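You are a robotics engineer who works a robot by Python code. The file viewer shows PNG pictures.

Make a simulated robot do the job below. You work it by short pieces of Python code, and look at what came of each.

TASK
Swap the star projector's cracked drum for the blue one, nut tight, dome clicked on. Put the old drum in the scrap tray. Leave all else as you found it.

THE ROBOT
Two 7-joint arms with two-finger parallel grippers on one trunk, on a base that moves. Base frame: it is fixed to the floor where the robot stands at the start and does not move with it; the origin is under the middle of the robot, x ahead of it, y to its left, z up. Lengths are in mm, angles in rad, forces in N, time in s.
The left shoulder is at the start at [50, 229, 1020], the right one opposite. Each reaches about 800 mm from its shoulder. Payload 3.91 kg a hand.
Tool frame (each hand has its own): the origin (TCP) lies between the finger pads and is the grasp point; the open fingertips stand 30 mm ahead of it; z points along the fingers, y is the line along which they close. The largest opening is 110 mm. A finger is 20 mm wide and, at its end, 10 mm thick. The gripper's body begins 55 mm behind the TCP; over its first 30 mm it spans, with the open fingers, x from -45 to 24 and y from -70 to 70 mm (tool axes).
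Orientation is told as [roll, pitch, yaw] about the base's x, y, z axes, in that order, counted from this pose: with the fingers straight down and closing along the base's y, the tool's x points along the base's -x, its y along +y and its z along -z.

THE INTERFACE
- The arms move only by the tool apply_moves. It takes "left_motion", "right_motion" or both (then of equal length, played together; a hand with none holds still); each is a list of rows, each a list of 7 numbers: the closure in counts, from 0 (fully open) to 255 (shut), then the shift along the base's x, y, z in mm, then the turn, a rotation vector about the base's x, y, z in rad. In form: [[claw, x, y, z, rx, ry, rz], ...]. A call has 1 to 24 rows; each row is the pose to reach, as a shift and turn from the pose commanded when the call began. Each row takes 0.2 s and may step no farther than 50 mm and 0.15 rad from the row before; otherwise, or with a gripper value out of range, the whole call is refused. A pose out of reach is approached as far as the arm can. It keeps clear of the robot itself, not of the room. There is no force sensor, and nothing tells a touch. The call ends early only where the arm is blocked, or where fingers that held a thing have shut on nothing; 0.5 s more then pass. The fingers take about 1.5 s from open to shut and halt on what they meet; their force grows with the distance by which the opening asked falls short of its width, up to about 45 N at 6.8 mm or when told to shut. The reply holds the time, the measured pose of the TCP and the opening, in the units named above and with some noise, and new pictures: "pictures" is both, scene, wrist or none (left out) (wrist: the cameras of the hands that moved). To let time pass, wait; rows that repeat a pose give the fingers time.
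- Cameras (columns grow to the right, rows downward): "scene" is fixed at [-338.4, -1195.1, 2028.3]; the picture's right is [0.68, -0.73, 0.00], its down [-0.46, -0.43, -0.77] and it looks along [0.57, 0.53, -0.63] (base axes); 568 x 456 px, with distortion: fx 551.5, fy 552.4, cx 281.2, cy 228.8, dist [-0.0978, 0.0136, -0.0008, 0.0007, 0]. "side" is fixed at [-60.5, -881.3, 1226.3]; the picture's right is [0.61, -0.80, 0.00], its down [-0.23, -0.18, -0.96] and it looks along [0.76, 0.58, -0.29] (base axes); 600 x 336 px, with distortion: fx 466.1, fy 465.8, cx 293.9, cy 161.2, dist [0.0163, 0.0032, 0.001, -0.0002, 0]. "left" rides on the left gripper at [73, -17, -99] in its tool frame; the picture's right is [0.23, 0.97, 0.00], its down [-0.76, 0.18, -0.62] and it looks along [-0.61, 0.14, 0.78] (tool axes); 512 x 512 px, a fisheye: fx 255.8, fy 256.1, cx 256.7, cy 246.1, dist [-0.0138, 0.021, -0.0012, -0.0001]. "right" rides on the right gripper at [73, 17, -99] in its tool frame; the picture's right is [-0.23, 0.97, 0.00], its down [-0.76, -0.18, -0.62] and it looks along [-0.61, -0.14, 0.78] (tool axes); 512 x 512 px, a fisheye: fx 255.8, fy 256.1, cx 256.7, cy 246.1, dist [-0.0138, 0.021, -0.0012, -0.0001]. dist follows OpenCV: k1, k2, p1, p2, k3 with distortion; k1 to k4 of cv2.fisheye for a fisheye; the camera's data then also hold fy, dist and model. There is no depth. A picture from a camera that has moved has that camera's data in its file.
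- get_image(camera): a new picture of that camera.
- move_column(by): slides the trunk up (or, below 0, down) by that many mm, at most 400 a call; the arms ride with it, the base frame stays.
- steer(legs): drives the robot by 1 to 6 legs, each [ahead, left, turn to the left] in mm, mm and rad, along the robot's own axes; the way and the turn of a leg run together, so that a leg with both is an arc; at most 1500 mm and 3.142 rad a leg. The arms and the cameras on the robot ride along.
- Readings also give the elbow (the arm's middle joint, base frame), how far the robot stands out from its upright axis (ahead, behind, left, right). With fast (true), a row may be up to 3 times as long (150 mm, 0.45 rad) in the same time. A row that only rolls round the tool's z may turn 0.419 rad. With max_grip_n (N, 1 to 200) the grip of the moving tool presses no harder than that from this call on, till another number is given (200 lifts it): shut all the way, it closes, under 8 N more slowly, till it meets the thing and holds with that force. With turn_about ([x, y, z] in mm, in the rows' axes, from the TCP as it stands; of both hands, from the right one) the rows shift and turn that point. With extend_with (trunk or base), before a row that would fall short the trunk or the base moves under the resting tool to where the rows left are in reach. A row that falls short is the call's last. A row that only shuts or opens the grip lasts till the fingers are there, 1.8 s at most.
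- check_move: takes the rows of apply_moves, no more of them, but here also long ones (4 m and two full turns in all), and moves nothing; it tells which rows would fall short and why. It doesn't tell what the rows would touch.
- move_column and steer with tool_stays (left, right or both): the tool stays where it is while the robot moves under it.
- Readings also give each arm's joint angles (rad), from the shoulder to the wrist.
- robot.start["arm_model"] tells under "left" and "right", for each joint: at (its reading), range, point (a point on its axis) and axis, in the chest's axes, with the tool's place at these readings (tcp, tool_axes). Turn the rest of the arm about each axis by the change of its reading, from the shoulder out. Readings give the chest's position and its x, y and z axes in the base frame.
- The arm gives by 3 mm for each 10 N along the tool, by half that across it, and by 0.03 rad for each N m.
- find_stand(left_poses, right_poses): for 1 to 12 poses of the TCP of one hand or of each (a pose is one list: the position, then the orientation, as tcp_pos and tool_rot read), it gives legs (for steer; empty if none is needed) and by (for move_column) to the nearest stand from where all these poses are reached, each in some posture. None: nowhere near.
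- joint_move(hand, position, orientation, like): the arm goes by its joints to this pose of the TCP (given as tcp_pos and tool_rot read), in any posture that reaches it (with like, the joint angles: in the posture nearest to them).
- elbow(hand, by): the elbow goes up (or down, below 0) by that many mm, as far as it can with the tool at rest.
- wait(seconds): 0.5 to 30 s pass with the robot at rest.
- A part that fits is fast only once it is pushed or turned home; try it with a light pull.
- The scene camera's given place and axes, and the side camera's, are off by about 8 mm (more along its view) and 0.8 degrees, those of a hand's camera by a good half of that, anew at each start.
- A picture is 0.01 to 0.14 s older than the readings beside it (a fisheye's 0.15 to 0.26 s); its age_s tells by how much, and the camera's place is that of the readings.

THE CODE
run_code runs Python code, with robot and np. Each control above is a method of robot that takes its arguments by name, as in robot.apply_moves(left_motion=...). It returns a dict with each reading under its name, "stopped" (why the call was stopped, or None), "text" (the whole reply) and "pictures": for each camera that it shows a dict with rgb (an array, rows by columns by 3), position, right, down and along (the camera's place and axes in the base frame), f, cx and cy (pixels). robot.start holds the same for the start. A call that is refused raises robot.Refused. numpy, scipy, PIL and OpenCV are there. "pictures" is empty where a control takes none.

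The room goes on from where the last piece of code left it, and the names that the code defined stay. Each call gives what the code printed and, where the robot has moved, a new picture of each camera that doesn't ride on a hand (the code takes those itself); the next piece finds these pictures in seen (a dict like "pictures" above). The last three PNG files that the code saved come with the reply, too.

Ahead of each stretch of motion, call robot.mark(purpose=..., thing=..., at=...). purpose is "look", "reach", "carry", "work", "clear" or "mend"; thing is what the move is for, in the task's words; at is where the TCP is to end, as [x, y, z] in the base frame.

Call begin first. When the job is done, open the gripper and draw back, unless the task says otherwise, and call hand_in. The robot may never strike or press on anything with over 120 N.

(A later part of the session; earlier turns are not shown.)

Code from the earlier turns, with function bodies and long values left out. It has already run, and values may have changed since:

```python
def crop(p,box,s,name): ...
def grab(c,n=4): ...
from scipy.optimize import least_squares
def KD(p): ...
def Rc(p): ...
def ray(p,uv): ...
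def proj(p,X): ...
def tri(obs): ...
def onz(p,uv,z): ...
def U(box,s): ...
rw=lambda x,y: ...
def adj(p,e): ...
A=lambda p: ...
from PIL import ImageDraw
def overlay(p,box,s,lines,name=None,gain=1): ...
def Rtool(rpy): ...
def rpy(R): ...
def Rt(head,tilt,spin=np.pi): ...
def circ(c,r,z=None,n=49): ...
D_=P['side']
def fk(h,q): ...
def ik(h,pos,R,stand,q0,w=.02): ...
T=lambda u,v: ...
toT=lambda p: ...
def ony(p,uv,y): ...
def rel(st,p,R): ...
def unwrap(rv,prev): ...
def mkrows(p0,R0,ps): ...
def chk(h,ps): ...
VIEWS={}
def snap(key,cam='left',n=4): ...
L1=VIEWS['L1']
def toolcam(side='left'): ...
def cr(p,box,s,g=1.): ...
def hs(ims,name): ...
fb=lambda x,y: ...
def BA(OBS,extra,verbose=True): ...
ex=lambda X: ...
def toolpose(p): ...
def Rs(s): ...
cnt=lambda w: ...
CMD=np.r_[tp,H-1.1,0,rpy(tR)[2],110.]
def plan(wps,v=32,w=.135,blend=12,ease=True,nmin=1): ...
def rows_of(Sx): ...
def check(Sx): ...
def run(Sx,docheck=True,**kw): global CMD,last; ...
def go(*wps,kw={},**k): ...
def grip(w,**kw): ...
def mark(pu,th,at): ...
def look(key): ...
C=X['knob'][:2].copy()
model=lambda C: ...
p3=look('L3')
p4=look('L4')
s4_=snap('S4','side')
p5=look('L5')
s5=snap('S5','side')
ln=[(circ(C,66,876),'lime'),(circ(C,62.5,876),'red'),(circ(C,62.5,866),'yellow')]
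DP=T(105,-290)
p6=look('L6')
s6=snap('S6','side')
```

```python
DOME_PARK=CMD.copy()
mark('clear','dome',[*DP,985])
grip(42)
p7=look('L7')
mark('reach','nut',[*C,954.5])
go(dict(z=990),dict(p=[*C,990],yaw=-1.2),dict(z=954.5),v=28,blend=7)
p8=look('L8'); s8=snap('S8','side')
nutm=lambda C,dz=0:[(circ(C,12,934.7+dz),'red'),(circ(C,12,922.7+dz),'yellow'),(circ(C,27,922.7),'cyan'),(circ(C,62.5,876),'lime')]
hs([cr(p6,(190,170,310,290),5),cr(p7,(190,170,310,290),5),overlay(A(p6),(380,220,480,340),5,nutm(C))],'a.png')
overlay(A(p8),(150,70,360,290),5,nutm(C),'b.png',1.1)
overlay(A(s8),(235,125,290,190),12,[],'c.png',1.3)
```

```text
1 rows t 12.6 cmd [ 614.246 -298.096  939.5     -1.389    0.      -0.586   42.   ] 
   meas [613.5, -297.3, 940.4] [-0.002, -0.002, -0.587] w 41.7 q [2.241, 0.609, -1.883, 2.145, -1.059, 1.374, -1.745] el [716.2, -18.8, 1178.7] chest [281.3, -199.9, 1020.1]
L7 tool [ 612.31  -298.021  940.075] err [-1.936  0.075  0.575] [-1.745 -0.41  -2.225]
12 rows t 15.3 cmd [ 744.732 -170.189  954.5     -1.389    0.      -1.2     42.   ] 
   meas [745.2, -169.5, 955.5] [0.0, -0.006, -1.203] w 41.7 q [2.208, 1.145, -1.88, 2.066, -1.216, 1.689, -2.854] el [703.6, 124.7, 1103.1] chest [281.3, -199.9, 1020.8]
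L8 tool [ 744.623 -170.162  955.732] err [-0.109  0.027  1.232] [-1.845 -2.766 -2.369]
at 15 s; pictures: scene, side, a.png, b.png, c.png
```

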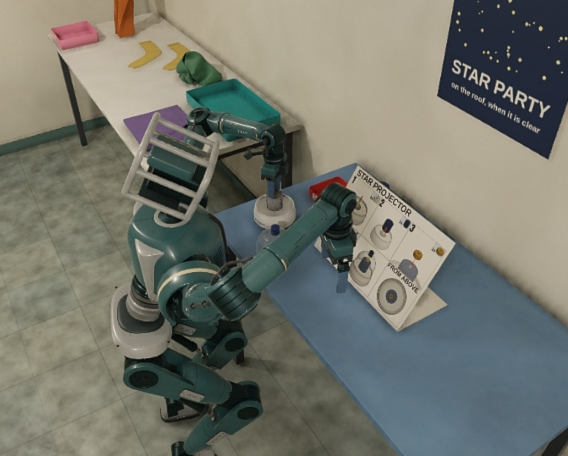

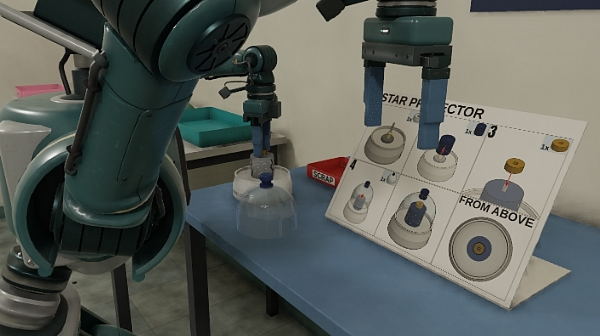

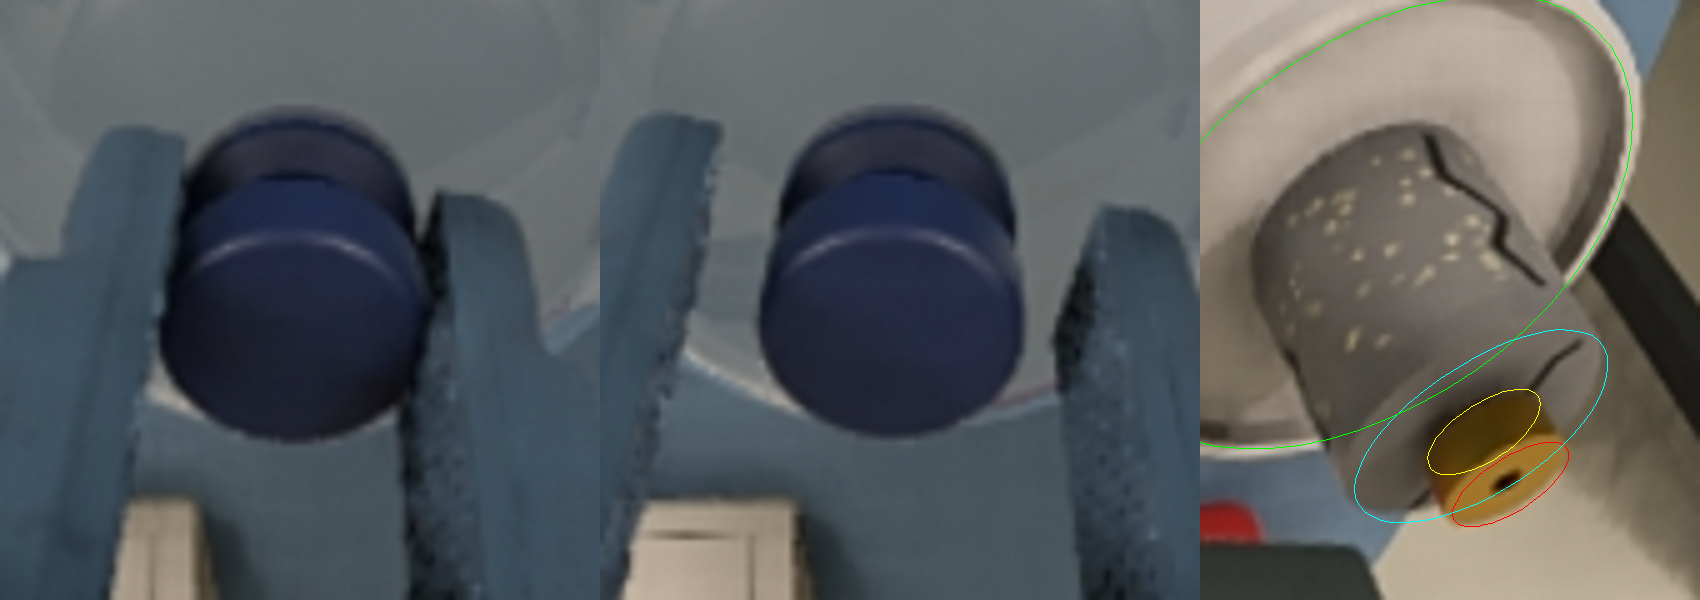

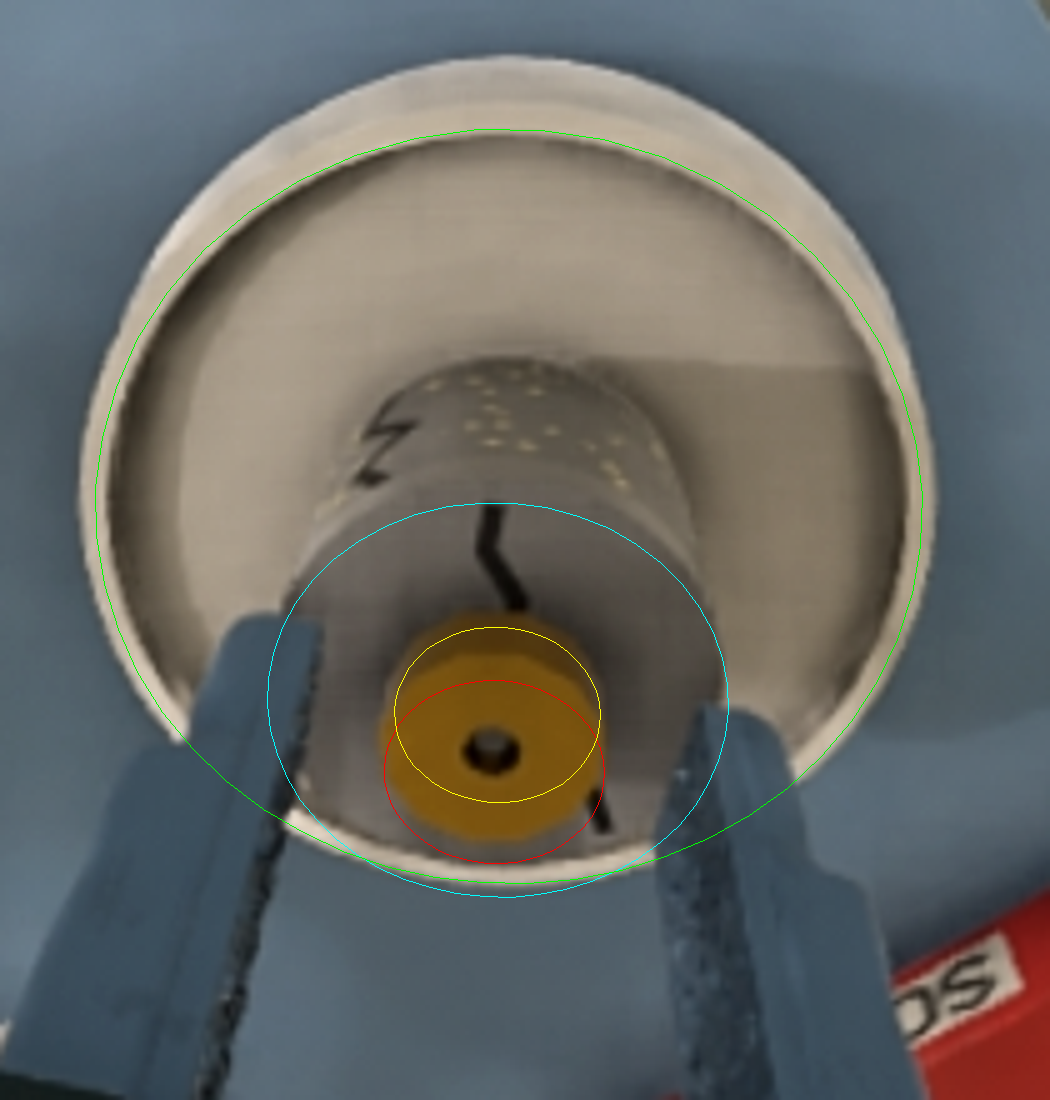

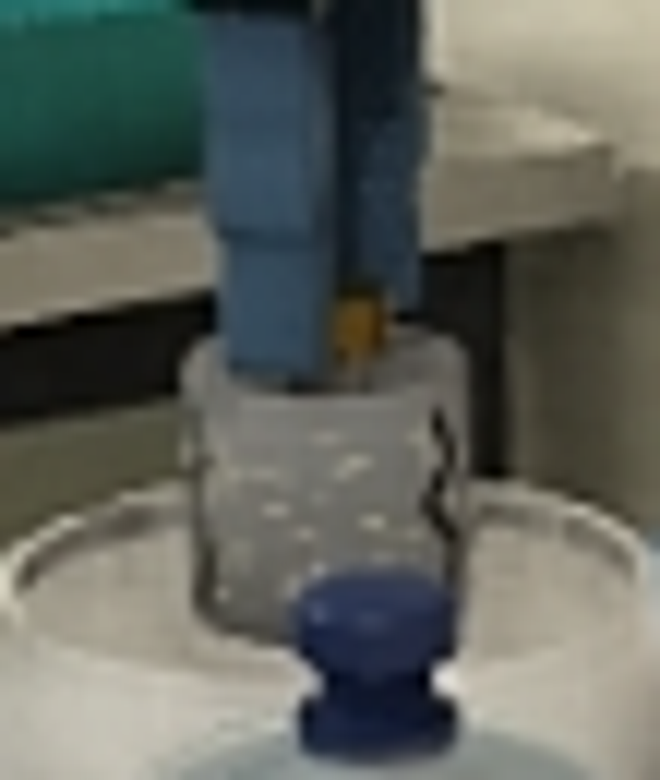

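```python
from scipy.ndimage import map_coordinates, gaussian_filter
def edges(p,c,r,z,chan,sign,k=5,n=72,thr=3,keep=None,q=None):
    q=q or A(p); im=gaussian_filter(chan(p['rgb'].astype(float)),.6)
    uv=proj(q,circ(c,r,z,n+1))[:-1]; t=np.roll(uv,-1,0)-np.roll(uv,1,0); nn=np.c_[t[:,1],-t[:,0]]; nn/=np.linalg.norm(nn,axis=1)[:,None]
    nn*=np.sign(((uv-uv.mean(0))*nn).sum(1))[:,None]
    s=np.arange(-k,k+.01,.1); out=[]
    for a,b in zip(uv,nn):
        if keep and not keep(a,b): continue
        xy=a+s[:,None]*b; g=np.gradient(map_coordinates(im,[xy[:,1],xy[:,0]],order=3,prefilter=False),.1); g=np.abs(g) if sign==0 else g*sign
        i=g.argmax()
        if g[i]>thr and 2<i<len(s)-3: out.append(xy[i])
    return np.array(out)
def planepts(q,uv,z): return np.array([onz(q,a,z)[:2] for a in uv])
def fitc(q,uv,z,r=None):
    Pp=planepts(q,uv,z); c0=Pp.mean(0)
    if r is None: s=least_squares(lambda x:np.linalg.norm(Pp-x[:2],axis=1)-x[2],np.r_[c0,np.linalg.norm(Pp-c0,axis=1).mean()],loss='soft_l1',f_scale=.2)
    else: s=least_squares(lambda x:np.linalg.norm(Pp-x[:2],axis=1)-r,c0,loss='soft_l1',f_scale=.2)
    return np.r_[s.x,np.median(np.abs(s.fun))]
RB=lambda a:a[...,0]-a[...,2]; GR=lambda a:a.mean(-1)
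def dots(p,box,s,sets,g=1.2):
    im=cr(p,box,s,g);d=ImageDraw.Draw(im)
    for uv,col in sets:
        for a in (np.array(uv)-box[:2]+.5)*s-.5: d.ellipse([a[0]-1,a[1]-1,a[0]+1,a[1]+1],fill=col)
    return im
h8=U((150,70),5)(491,751); h6=U((380,220),5)(1507-1200,481)
print('hole',tri([(A(p8),h8),(A(p6),h6)]))
e8=edges(p8,C,12.3,930,RB,-1,k=3,keep=lambda a,b:b[1]>-.1); e8b=edges(p8,C,12.3,930,GR,-1,k=2.5,keep=lambda a,b:b[1]<-.7,thr=2)
en=np.vstack([e8,e8b]); er=edges(p8,C,60.8,876,GR,1,k=3,thr=6)
for z in (930,932,934): print(z,fitc(A(p8),en,z),onz(A(p8),h8,z))
er6=edges(p6,C,60.8,876,GR,1,k=3,thr=4)
for z in (872,874,876): print(z,fitc(A(p8),er,z),fitc(A(p6),er6,z))
hs([dots(p8,(150,70,360,290),4,[(en,'red'),(er,'lime')]),dots(p6,(330,180,480,340),5,[(er6,'lime')])],'a.png')
overlay(A(s8),(235,125,290,190),14,[(circ(C,27,921),'cyan'),(circ(C,12,933),'red'),(circ(C,27,868),'cyan'),(circ(C,65,875),'lime')],'b.png',1.3)
```

```text
hole (array([ 744.134, -169.781,  932.824]), array([1.17, 1.17]))
930 [ 744.33  -170.278   12.453    0.064] [ 744.209 -170.277  930.   ]
932 [ 743.662 -169.156   12.245    0.063] [ 743.542 -169.155  932.   ]
934 [ 742.993 -168.034   12.037    0.062] [ 742.875 -168.033  934.   ]
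872 [ 744.443 -170.473   61.477    0.102] [ 747.8   -169.815   63.356    0.128]
874 [ 743.991 -169.715   60.785    0.101] [ 745.248 -171.006   62.574    0.127]
876 [ 743.54  -168.957   60.093    0.099] [ 742.696 -172.197   61.793    0.125]
at 15 s; pictures: a.png, b.png
```

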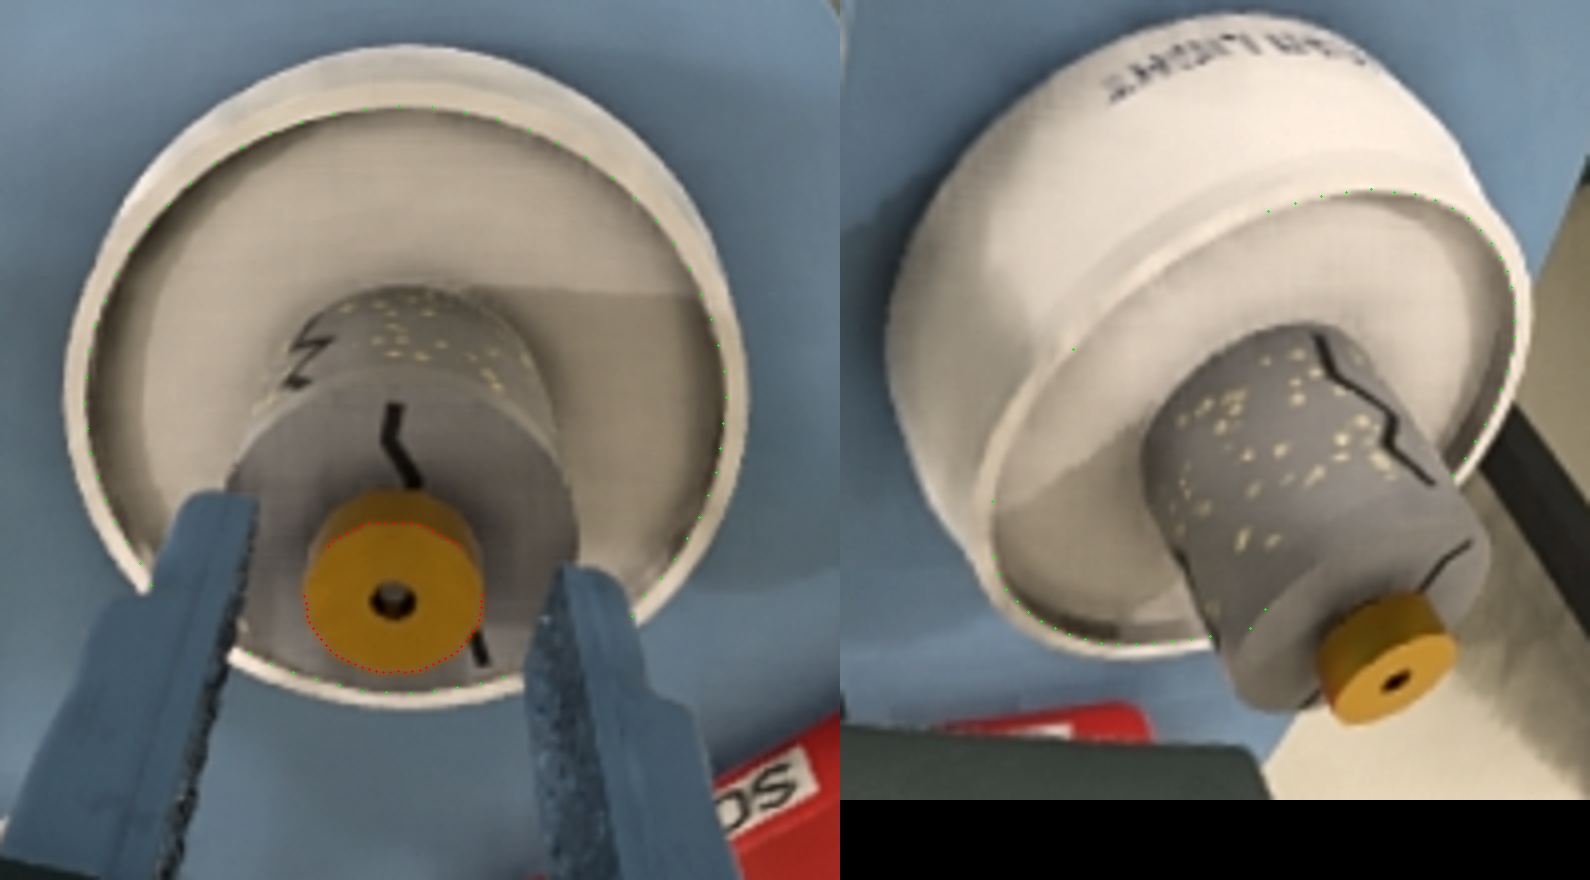

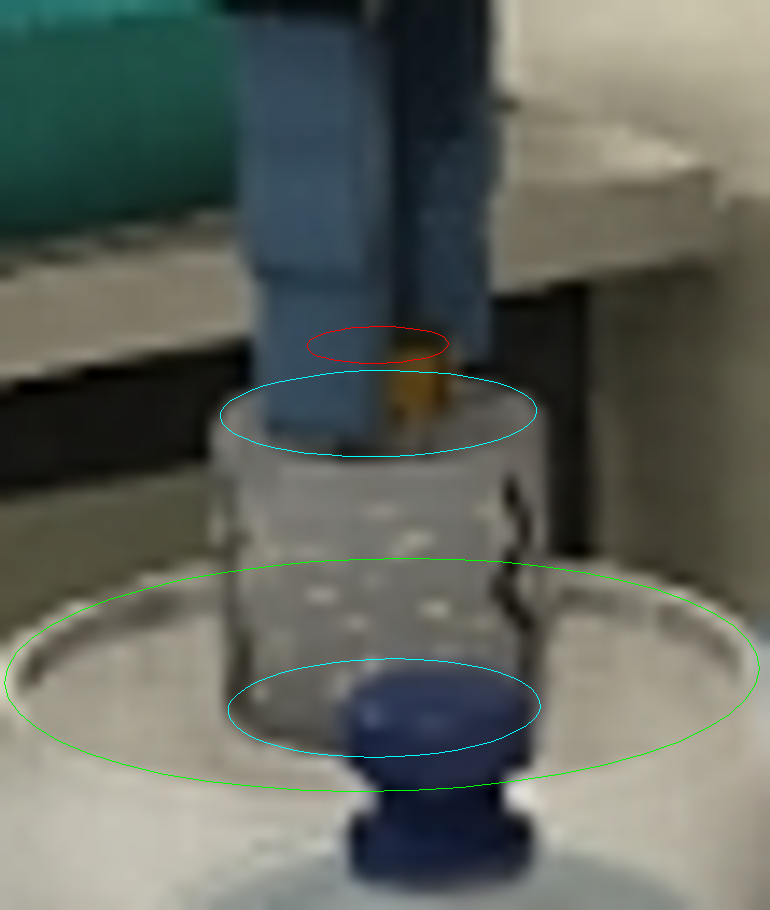

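```python
C=np.array([744.3,-170.0])
mark('reach','nut',[*C,951.5])
go(dict(p=[*C,951.5],w=30))
grip(0,max_grip_n=40)
p9=look('L9'); s9=snap('S9','side')
mark('work','nut',[*C,952])
go(dict(yaw=.4,z=952),w=.3)
p10=look('L10'); s10=snap('S10','side')
hs([cr(q,(150,70,360,290),3.8,1.2) for q in (p9,p10)],'a.png')
hs([cr(q,(220,110,310,215),6,1.3) for q in (s8,s9,s10)],'b.png')
```

```text
1 rows t 16.1 cmd [ 744.3   -170.     951.5     -1.389    0.      -1.2     30.   ] 
   meas [746.0, -168.6, 952.7] [0.0, -0.004, -1.203] w 30.2 q [2.201, 1.15, -1.881, 2.072, -1.223, 1.684, -2.854] el [705.2, 125.3, 1096.0] chest [281.2, -199.9, 1020.9]
1 rows t 16.9 cmd [ 744.3   -170.     951.5     -1.389    0.      -1.2      0.   ] 
   meas [745.9, -168.6, 952.7] [0.0, -0.006, -1.203] w 24.1 q [2.201, 1.148, -1.88, 2.072, -1.223, 1.684, -2.854] el [705.2, 125.3, 1096.0] chest [281.3, -199.9, 1020.8]
L9 tool [ 744.679 -169.906  951.681] err [0.379 0.094 0.181] [-3.776 -1.109 -3.653]
7 rows t 18.7 cmd [ 744.3   -170.     952.      -1.389    0.       0.4      0.   ] 
   meas [745.8, -169.0, 953.0] [-0.002, -0.003, 0.398] w 24.1 q [2.281, 1.131, -1.974, 2.072, -1.204, 1.655, -1.262] el [697.4, 126.9, 1109.5] chest [281.3, -199.9, 1020.4]
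L10 tool [ 743.933 -170.841  952.616] err [-0.367 -0.841  0.616] [ 3.076 -2.969 -0.507]
at 19 s; pictures: scene, side, a.png, b.png
```

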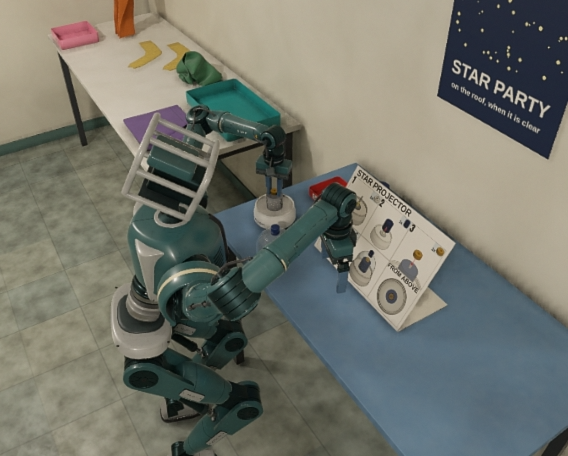

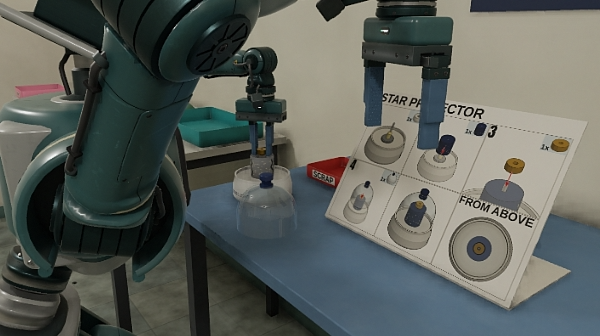

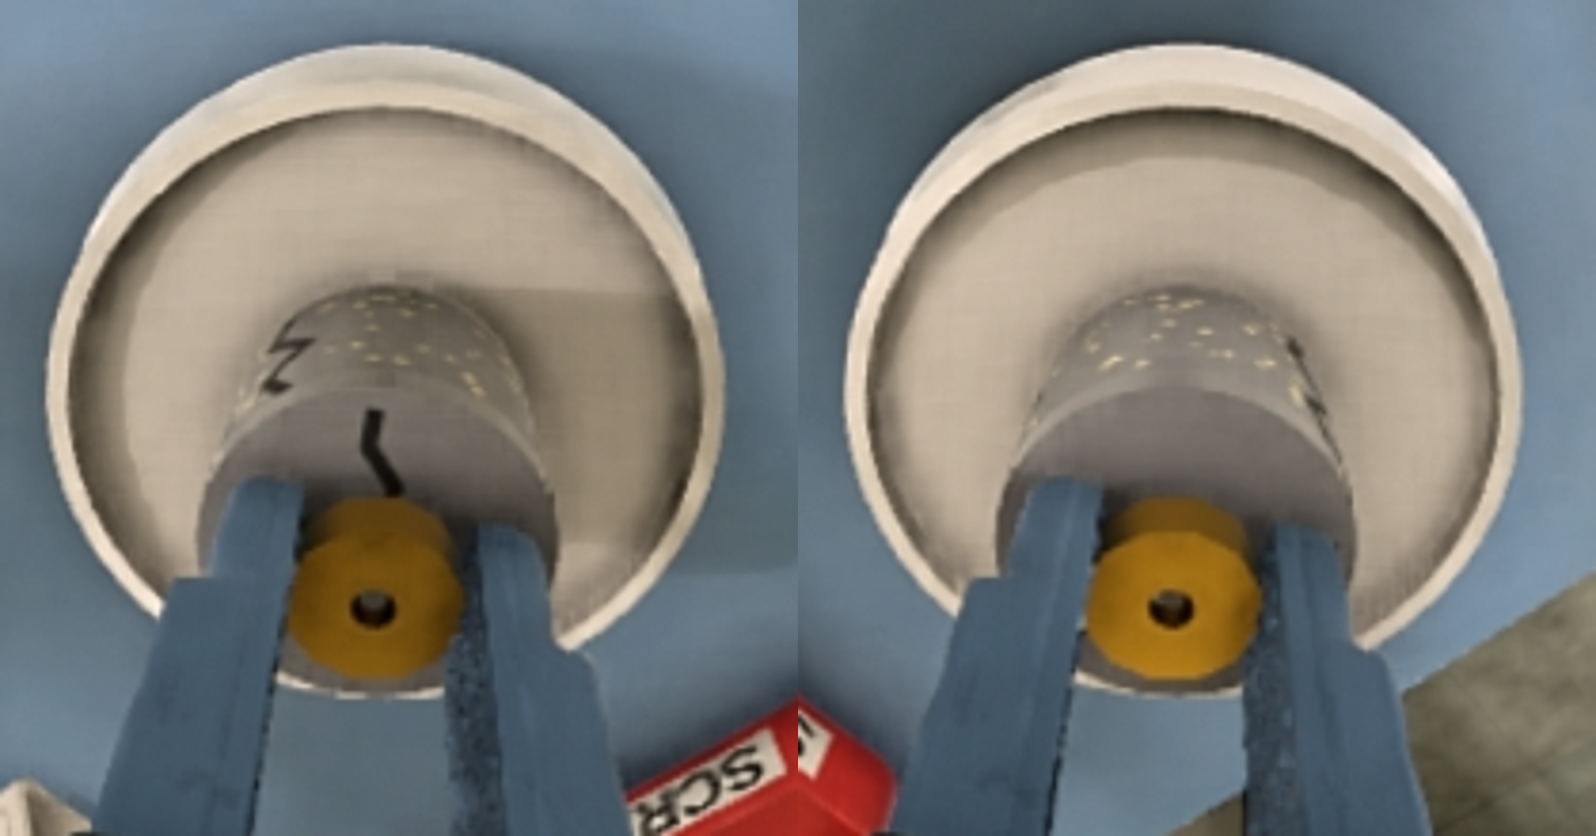

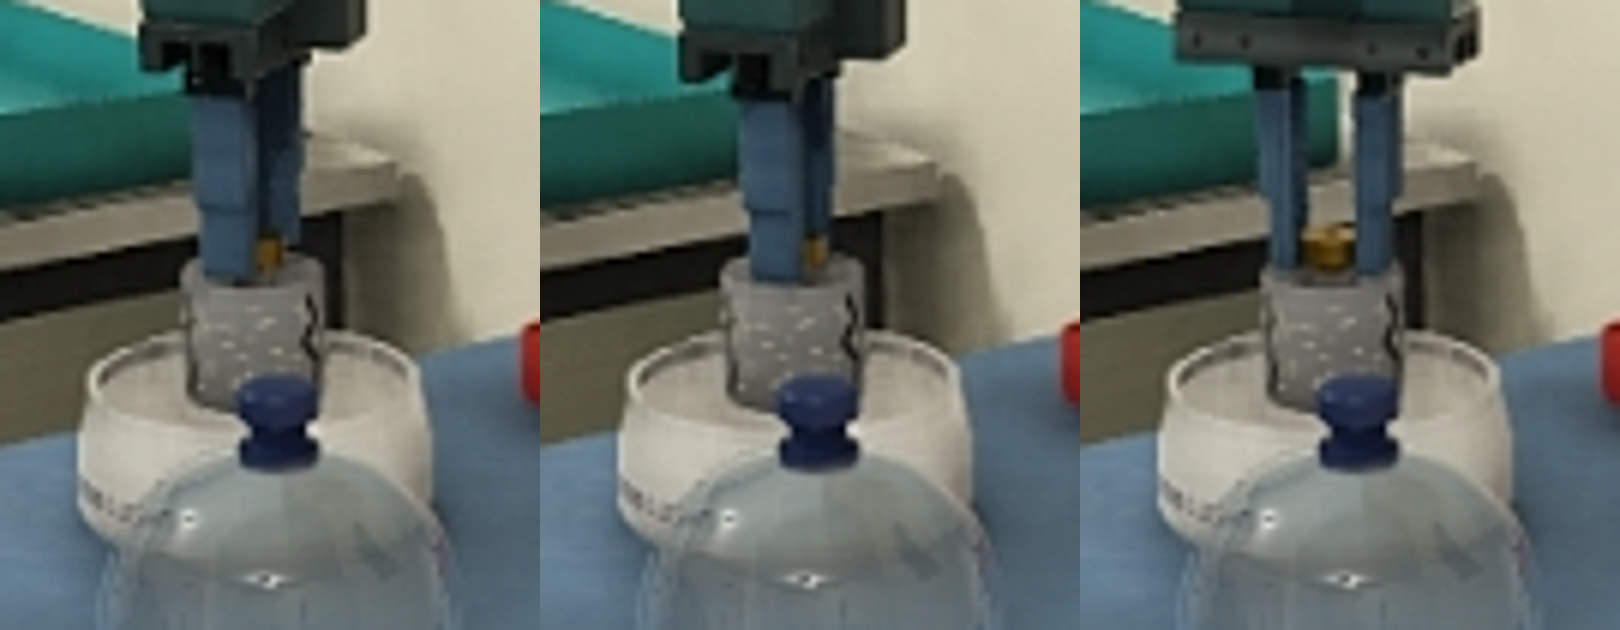

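```python
def fit3(q,uv,r,x0):
    rs=[ray(q,a) for a in uv]; o=rs[0][0]; d=np.array([a[1] for a in rs])
    f=lambda x:np.linalg.norm((o+d*((x[2]-o[2])/d[:,2:3]))[:,:2]-x[:2],axis=1)-r
    s=least_squares(f,x0,loss='soft_l1',f_scale=.15); return s.x
def rim(p,c0=None):
    x=np.r_[C,874.] if c0 is None else np.array(c0)
    for k in (4,2):
        e=edges(p,x,60.8,x[2],GR,1,k=k,thr=6,n=144); x=fit3(A(p),e,60.8,x)
    return x
def intool(p,x):
    a,R=toolpose(p); return R.T@(x-a)
def nuttop(p,c0):
    x=np.array(c0,float)
    for k in (3,2):
        e=edges(p,x,12.3,x[2],RB,-1,k=k,keep=lambda a,b:b[1]>-.05,n=96); e2=edges(p,x,12.3,x[2],GR,-1,k=2,keep=lambda a,b:b[1]<-.7,thr=1.5,n=96)
        if len(e2): e=np.vstack([e,e2])
        x=fit3(A(p),e,12.3,x)
    return x
def nutblob(p):
    a=p['rgb'].astype(float); m=np.clip(((a[...,0]-a[...,2])/(a.sum(-1)+10)-.12)/.15,0,1); m[:170]=0;m[300:]=0;m[:,:200]=0;m[:,300:]=0
    from scipy.ndimage import binary_fill_holes,binary_erosion
    m=np.maximum(m,binary_erosion(binary_fill_holes(m>.5),iterations=2))
    yy,xx=np.indices(m.shape); return np.array([(m*xx).sum()/m.sum(),(m*yy).sum()/m.sum(),m.sum()])
mark('work','nut',[*C,954.5])
go(dict(yaw=4.5,z=954.5),w=.4)
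p11=look('L11'); s11=snap('S11','side')
for q in (p8,p9,p10,p11):
    x=rim(q); print('rim',x,intool(q,x),'nut',intool(q,nuttop(q,[*C,931+q['cmd'][2]-951.5 if q is not p8 else 931])),nutblob(q))
hs([cr(q,(200,170,300,270),5,1.5) for q in (p9,p10,p11)],'a.png')
hs([cr(q,(235,125,290,190),9,1.3) for q in (s9,s10,s11)],'b.png')
```

```text
12 rows t 21.4 cmd [ 744.3   -170.     954.5     -1.389    0.       4.5      0.   ] 
   meas [744.9, -168.5, 952.2] [-0.001, -0.001, -1.784] w 24.1 q [2.484, 1.082, -2.218, 2.066, -1.14, 1.557, 2.791] el [686.0, 125.6, 1139.5] chest [281.6, -199.9, 1020.1]
L11 tool [ 744.069 -169.383  953.051] err [-0.231  0.617 -1.449] [ 0.634  1.743 -2.519]
rim [ 744.013 -169.734  873.977] [ 0.841 -0.572 81.752] nut [ 1.005 -0.53  24.261] [ 250.1    219.271 1773.045]
rim [ 743.96  -169.503  879.443] [ 0.918 -0.503 72.235] nut [ 0.864 -0.341 14.942] [ 248.462  224.587 1784.389]
rim [ 743.502 -171.415  880.209] [ 0.905 -0.483 72.403] nut [ 1.241 -0.304 14.475] [ 248.453  225.158 1806.248]
rim [ 743.705 -168.464  879.87 ] [ 0.802 -0.417 73.181] nut [ 1.102 -0.359 14.676] [ 248.409  224.108 1849.471]
at 21 s; pictures: scene, side, a.png, b.png
```

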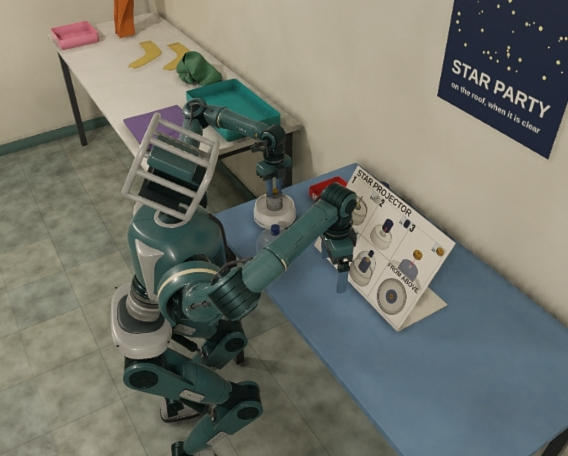

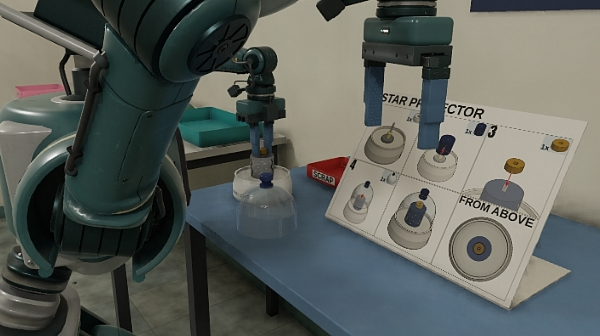

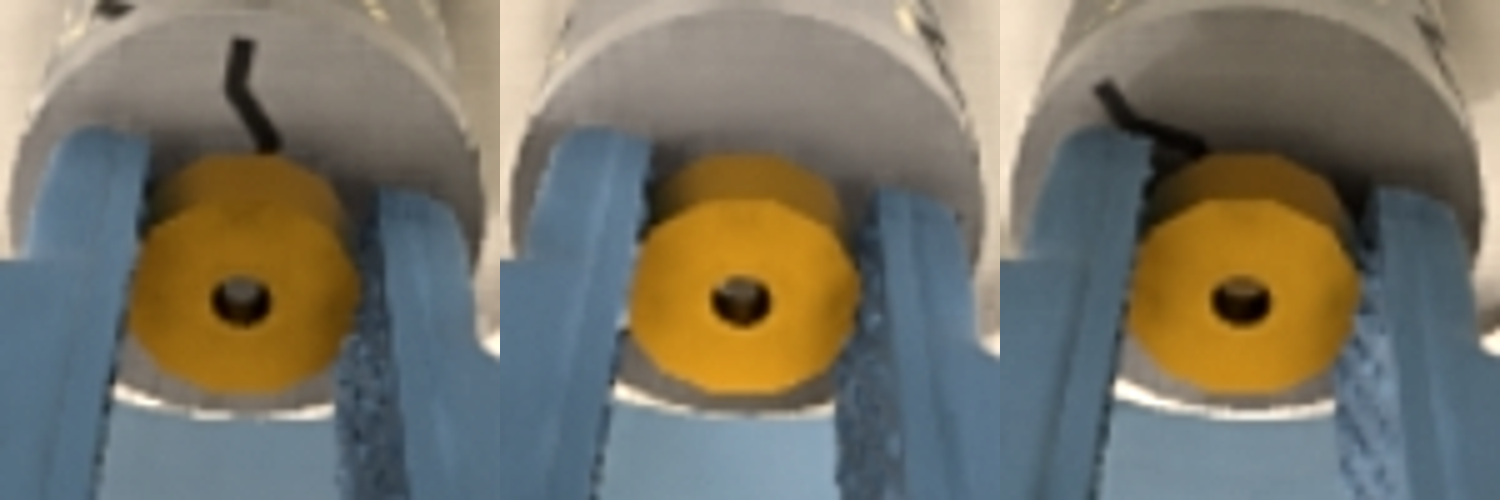

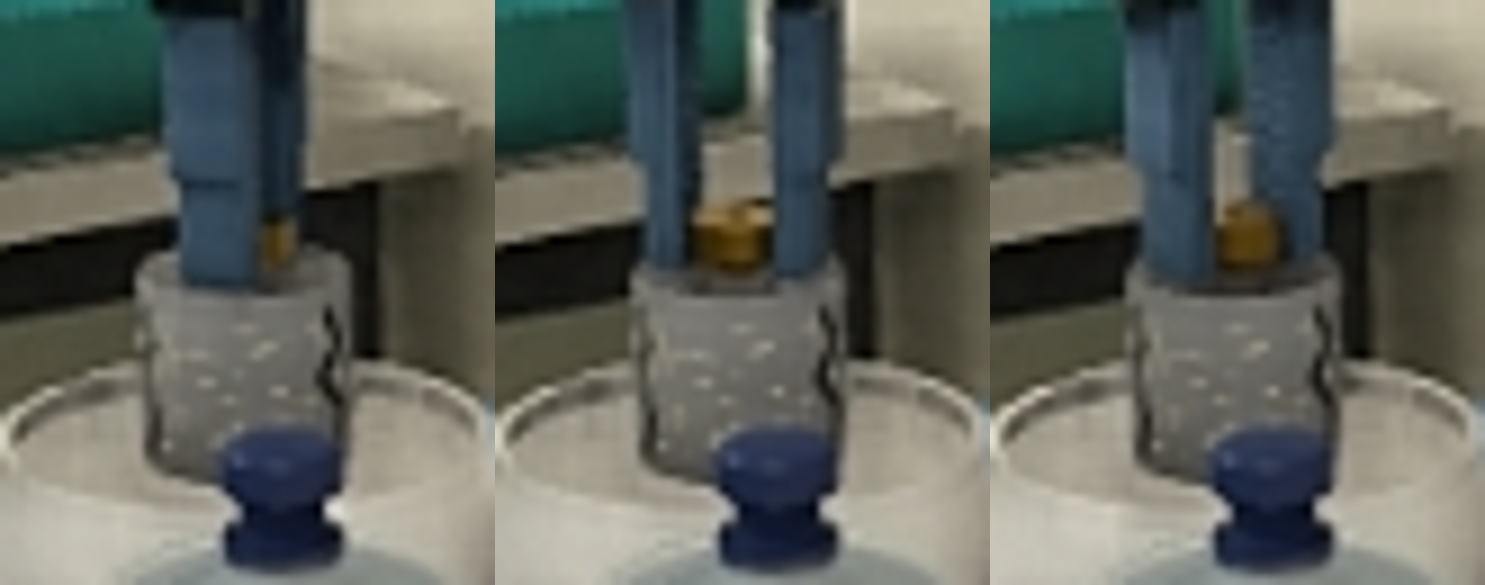

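```python
for i in range(3):
    g=robot.get_image(camera='left'); print(g['taken'],g['text'],g['pictures']['left']['age_s'],g['pictures']['left']['position'])
for k,q in VIEWS.items(): print(k,q['age_s'],q.get('sd'))
p11b=look('L11b'); x=rim(p11b,[*C,879]); print(intool(p11b,x),nutblob(p11b))
for q in (p9,p10,p11):
    x=rim(q,[*C,879]); print('rim',x,intool(q,x))
hs([cr(q,(150,70,360,290),3.8,1.2) for q in (p8,p9)],'a.png')
overlay(A(s10),(235,125,290,190),14,[(circ(C,28,921),'cyan'),(circ(C,12.5,935),'red'),(circ(C,65,875),'lime')],'b.png',1.3)
```

```text
taken 0.234 [ 743.2  -94.5 1052.1]
 taken 0.234 [ 743.2  -94.5 1052.1]
 taken 0.234 [ 743.2  -94.5 1052.1]
L1 0.242 [0. 0. 0.]
R1 0.204 [0. 0. 0.]
L0 0.239 None
L2 0.216 [0. 0. 0.]
L3 0.216 [0. 0. 0.]
L4 0.216 [0. 0. 0.]
S4 0.029 [0. 0. 0.]
L5 0.233 [0. 0. 0.]
S5 0.046 [0. 0. 0.]
L6 0.217 [0. 0. 0.]
S6 0.03 [0. 0. 0.]
L7 0.217 [0. 0. 0.]
L8 0.217 [0. 0. 0.]
S8 0.03 [0. 0. 0.]
L9 0.217 [0. 0. 0.]
S9 0.03 [0. 0. 0.]
L10 0.234 [0. 0. 0.]
S10 0.047 [0. 0. 0.]
L11 0.234 [0. 0. 0.]
S11 0.047 [0. 0. 0.]
L11b tool [ 744.069 -169.383  953.051] err [-0.231  0.617 -1.449] [ 0.634  1.743 -2.519]
[ 0.788 -0.405 73.11 ] [ 248.412  224.115 1850.328]
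rim [ 743.96  -169.504  879.453] [ 0.917 -0.503 72.226]
rim [ 743.508 -171.399  880.218] [ 0.894 -0.47  72.395]
rim [ 743.713 -168.482  879.935] [ 0.786 -0.405 73.116]
at 21 s; pictures: a.png, b.png
```

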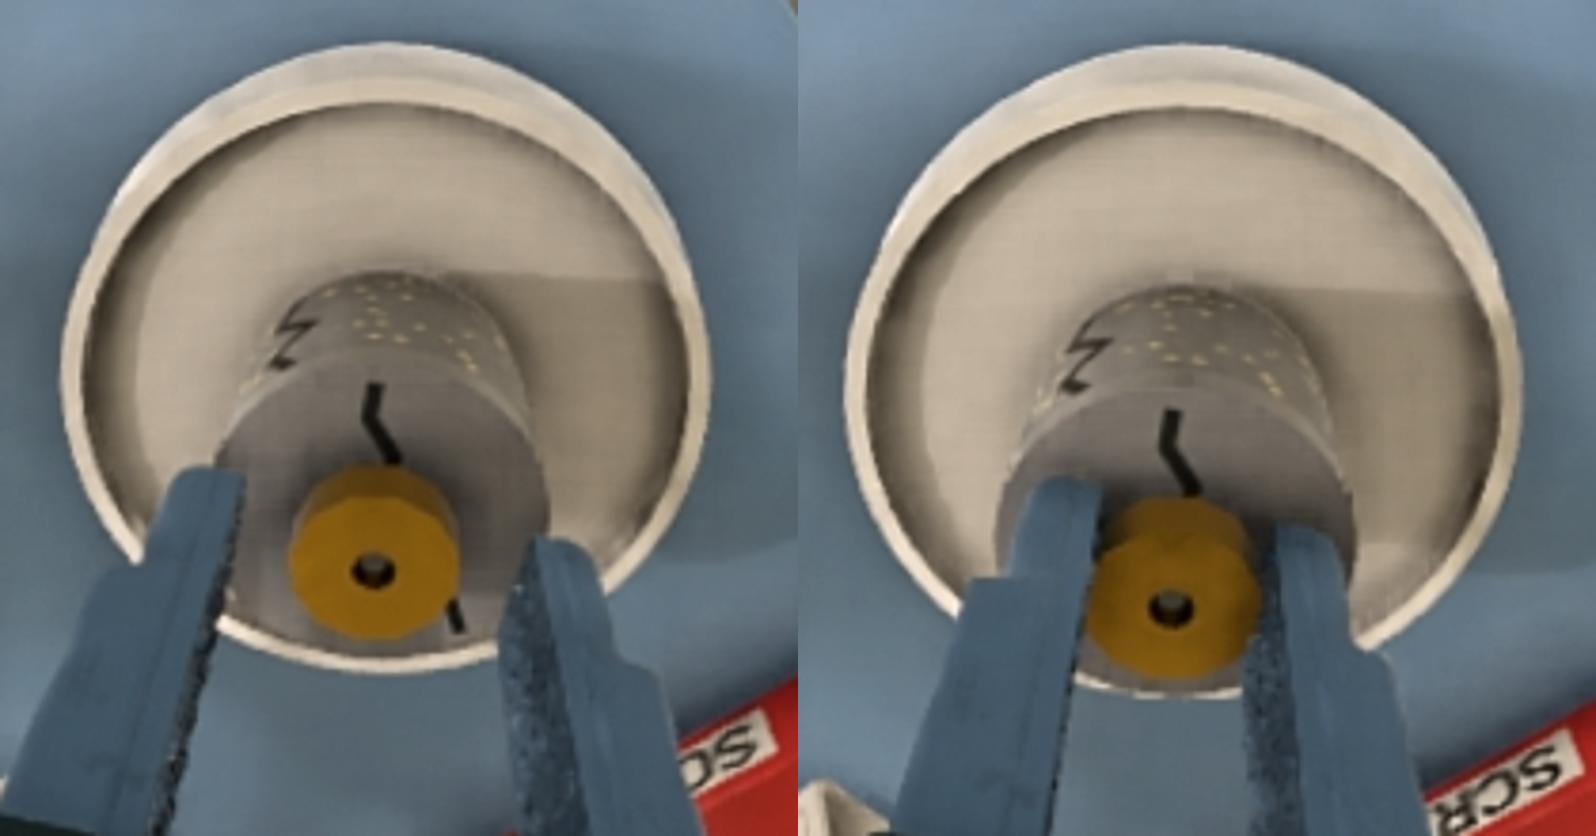

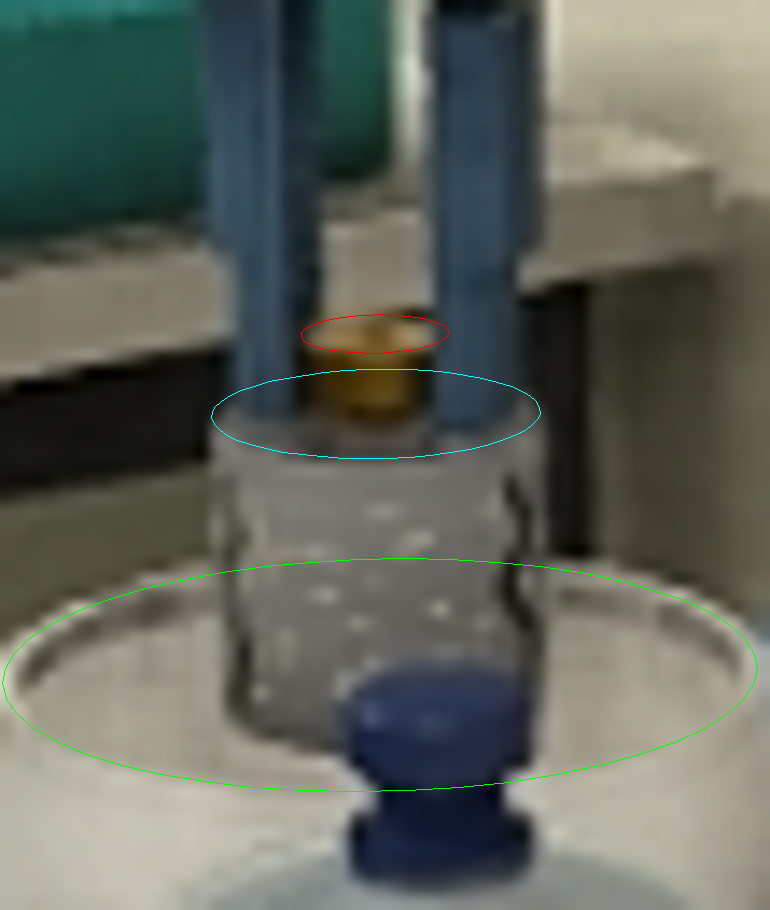

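```python
RR=61.5
def rim(p,c0=None):
    x=np.r_[C,877.5] if c0 is None else np.array(c0)
    for k in (4,2,2):
        e=edges(p,x,RR,x[2],GR,1,k=k,thr=6,n=144); x=fit3(A(p),e,RR,x)
    return x
def status(key):
    p=look(key); s=snap('S'+key,'side'); x=rim(p); print('  rim in tool',intool(p,x),'blob',nutblob(p)); return p,s
for q in (p9,p10,p11): print(intool(q,rim(q)))
mark('work','nut',[*C,956.3])
grip(34)
go(dict(yaw=-1.22,z=953),w=.415)
grip(0)
p12,s12=status('12')
go(dict(yaw=4.54,z=956.3),w=.415)
p13,s13=status('13')
hs([cr(q,(200,170,300,270),5,1.5) for q in (p11,p12,p13)],'a.png')
hs([cr(q,(225,125,300,200),7,1.3) for q in (s11,s12,s13)],'b.png')
```

```text
[ 0.046 -0.349 74.143]
[ 0.028 -0.323 74.344]
[-0.08  -0.262 75.084]
1 rows t 22.5 cmd [ 744.3   -170.     954.5     -1.389    0.       4.5     34.   ] 
   meas [744.9, -168.8, 954.0] [-0.002, -0.001, -1.787] w 34.0 q [2.485, 1.084, -2.217, 2.068, -1.138, 1.56, 2.791] el [687.5, 128.4, 1134.7] chest [281.3, -199.9, 1020.1]
16 rows t 26.1 cmd [ 744.3   -170.     953.      -1.389    0.      -1.22    34.   ] 
   meas [746.0, -168.2, 952.6] [-0.002, -0.005, -1.222] w 34.0 q [2.11, 1.162, -1.768, 2.072, -1.239, 1.726, -2.861] el [704.6, 125.1, 1088.2] chest [281.3, -199.8, 1019.9]
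1 rows t 27.1 cmd [ 744.3   -170.     953.      -1.389    0.      -1.22     0.   ] 
   meas [745.8, -168.3, 952.5] [-0.004, -0.005, -1.222] w 22.8 q [2.11, 1.162, -1.768, 2.072, -1.239, 1.726, -2.861] el [704.6, 125.1, 1088.2] chest [281.3, -199.9, 1019.9]
12 tool [ 743.553 -169.14   951.36 ] err [-0.747  0.86  -1.64 ] [-5.963  0.383 -0.944]
  rim in tool [-1.093 -0.19  74.856] blob [ 248.097  226.354 1747.234]
16 rows t 30.7 cmd [ 744.3   -170.     956.3     -1.389    0.       4.54     0.   ] 
   meas [745.6, -167.1, 953.1] [0.0, -0.002, -1.738] w 22.8 q [2.489, 1.086, -2.22, 2.07, -1.14, 1.562, 2.838] el [684.8, 126.2, 1137.4] chest [281.7, -199.6, 1020.1]
13 tool [ 745.409 -167.078  953.28 ] err [ 1.109  2.922 -3.02 ] [0.233 0.634 7.3  ]
  rim in tool [-1.262 -0.291 75.88 ] blob [ 248.117  225.81  1807.364]
at 31 s; pictures: scene, side, a.png, b.png
```

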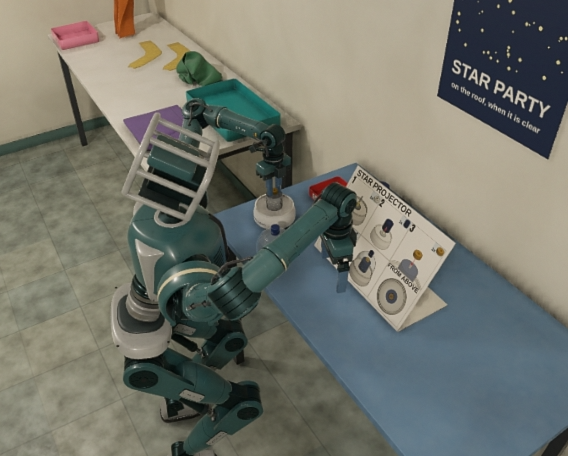

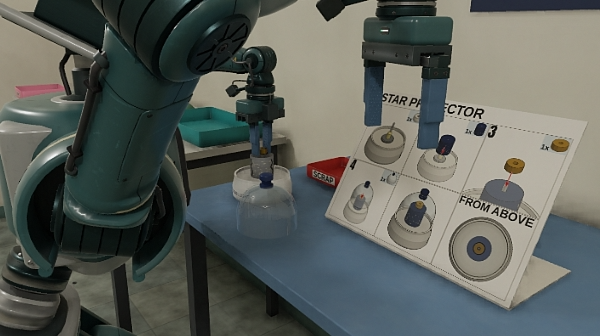

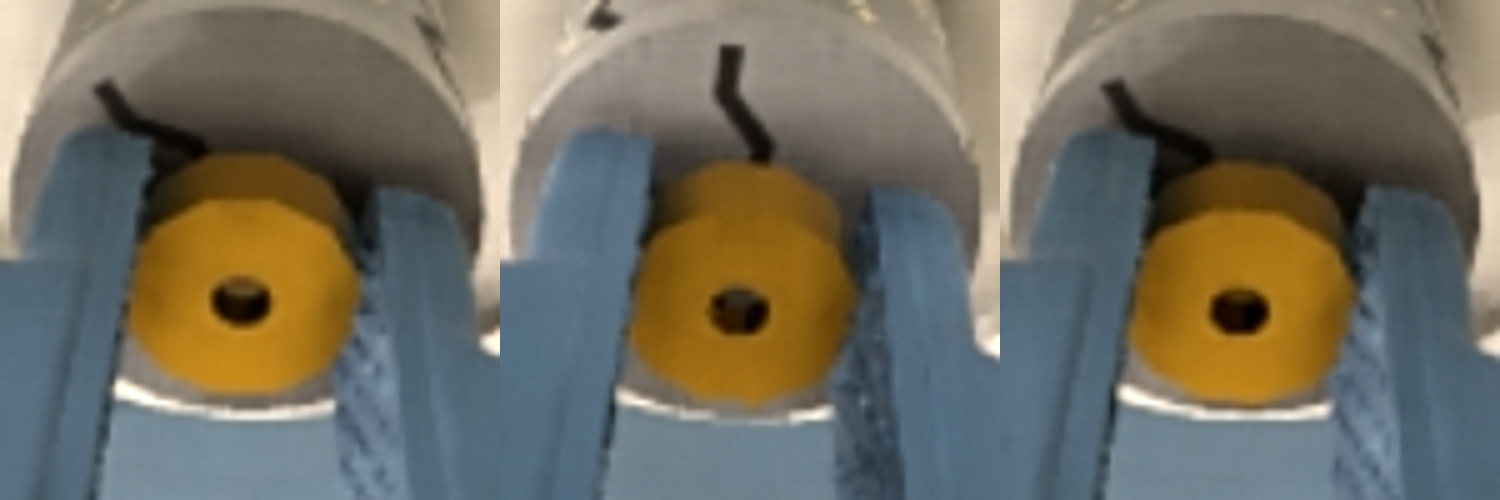

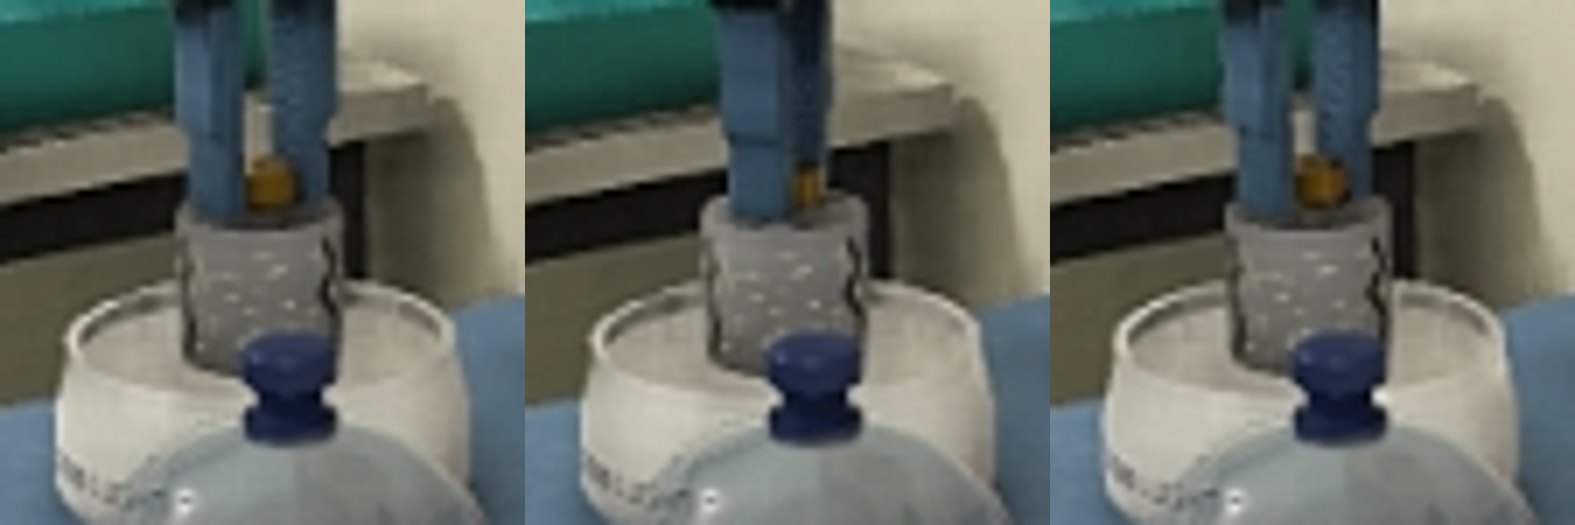

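```python
def shift(pa,pb,box):
    a=gaussian_filter(GR(pa['rgb'].astype(float)),.8); b=gaussian_filter(GR(pb['rgb'].astype(float)),.8)
    yy,xx=np.mgrid[box[1]:box[3],box[0]:box[2]]; t=a[yy,xx]
    s=least_squares(lambda x:(map_coordinates(b,[yy+x[1],xx+x[0]],order=3)*x[2]+x[3]-t).ravel(),[.01,.01,1,0],loss='soft_l1',f_scale=3,diff_step=None)
    return s.x[:2]*2.38
def basecheck(s): print('  base shift mm (side view right,down): L',shift(s8,s,(229,168,242,184)),'R',shift(s8,s,(284,170,297,186)),'label',shift(s8,s,(233,188,243,198)))
for s in (s9,s10,s11,s12,s13): basecheck(s)
def unscrew(z0,key):
    mark('work','nut',[*C,z0+2.8])
    grip(34)
    go(dict(p=[*C,z0],yaw=-1.22),w=.415)
    grip(0)
    pa,sa_=status(key+'a')
    go(dict(yaw=3.5,z=z0+1.2),dict(yaw=4.54,z=z0+2.8),w=.415,blend=0)
    pb,sb_=status(key+'b'); basecheck(sb_)
    hs([cr(q,(200,170,300,270),5,1.5) for q in (pa,pb)]+[cr(sb_,(225,125,300,200),6.6,1.3)],'a.png')
unscrew(954.3,'14')
```

```text
base shift mm (side view right,down): L [ 0.018 -0.014] R [-0.007  0.036] label [0.024 0.033]
  base shift mm (side view right,down): L [-0.042 -0.024] R [-0.172  0.006] label [-0.046 -0.113]
  base shift mm (side view right,down): L [-0.272  0.055] R [-0.257  0.022] label [-0.431 -0.376]
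  base shift mm (side view right,down): L [ 0.045 -0.   ] R [-0.315 -0.644] label [0.187 0.176]
  base shift mm (side view right,down): L [-1.153  0.308] R [-0.639  0.195] label [-0.646 -0.18 ]
1 rows t 31.3 cmd [ 744.3   -170.     956.3     -1.389    0.       4.54    34.   ] 
   meas [744.7, -169.5, 955.5] [0.0, -0.001, -1.746] w 34.2 q [2.489, 1.082, -2.217, 2.066, -1.136, 1.564, 2.833] el [684.8, 127.2, 1137.2] chest [281.3, -199.9, 1020.2]
16 rows t 34.9 cmd [ 744.3   -170.     954.3     -1.389    0.      -1.22    34.   ] 
   meas [745.7, -169.2, 954.4] [-0.001, -0.003, -1.228] w 34.2 q [2.087, 1.162, -1.738, 2.073, -1.243, 1.738, -2.861] el [710.5, 127.4, 1085.3] chest [281.3, -199.9, 1020.3]
1 rows t 35.7 cmd [ 744.3   -170.     954.3     -1.389    0.      -1.22     0.   ] 
   meas [745.6, -169.3, 953.0] [-0.001, -0.005, -1.225] w 24.7 q [2.086, 1.162, -1.738, 2.072, -1.246, 1.738, -2.857] el [703.8, 124.8, 1087.3] chest [281.5, -199.7, 1020.3]
14a tool [ 744.542 -168.085  952.853] err [ 0.242  1.915 -1.447] [-2.502 -2.317 -0.611]
  rim in tool [-0.242 -0.29  75.614] blob [ 248.252  225.147 1813.959]
16 rows t 39.3 cmd [ 744.3   -170.     957.1     -1.389    0.       4.54     0.   ] 
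   meas [745.3, -169.1, 954.9] [0.0, 0.001, -1.743] w 24.7 q [2.482, 1.084, -2.211, 2.068, -1.141, 1.566, 2.834] el [685.9, 127.0, 1138.9] chest [281.8, -199.6, 1020.6]
14b tool [ 744.429 -168.869  954.547] err [ 0.129  1.131 -2.553] [ 0.667  0.735 -0.316]
  rim in tool [-0.425 -0.325 76.552] blob [ 248.371  224.447 1882.899]
  base shift mm (side view right,down): L [-1.232  0.33 ] R [-0.666  0.083] label [-0.717 -0.143]
at 39 s; pictures: scene, side, a.png
```

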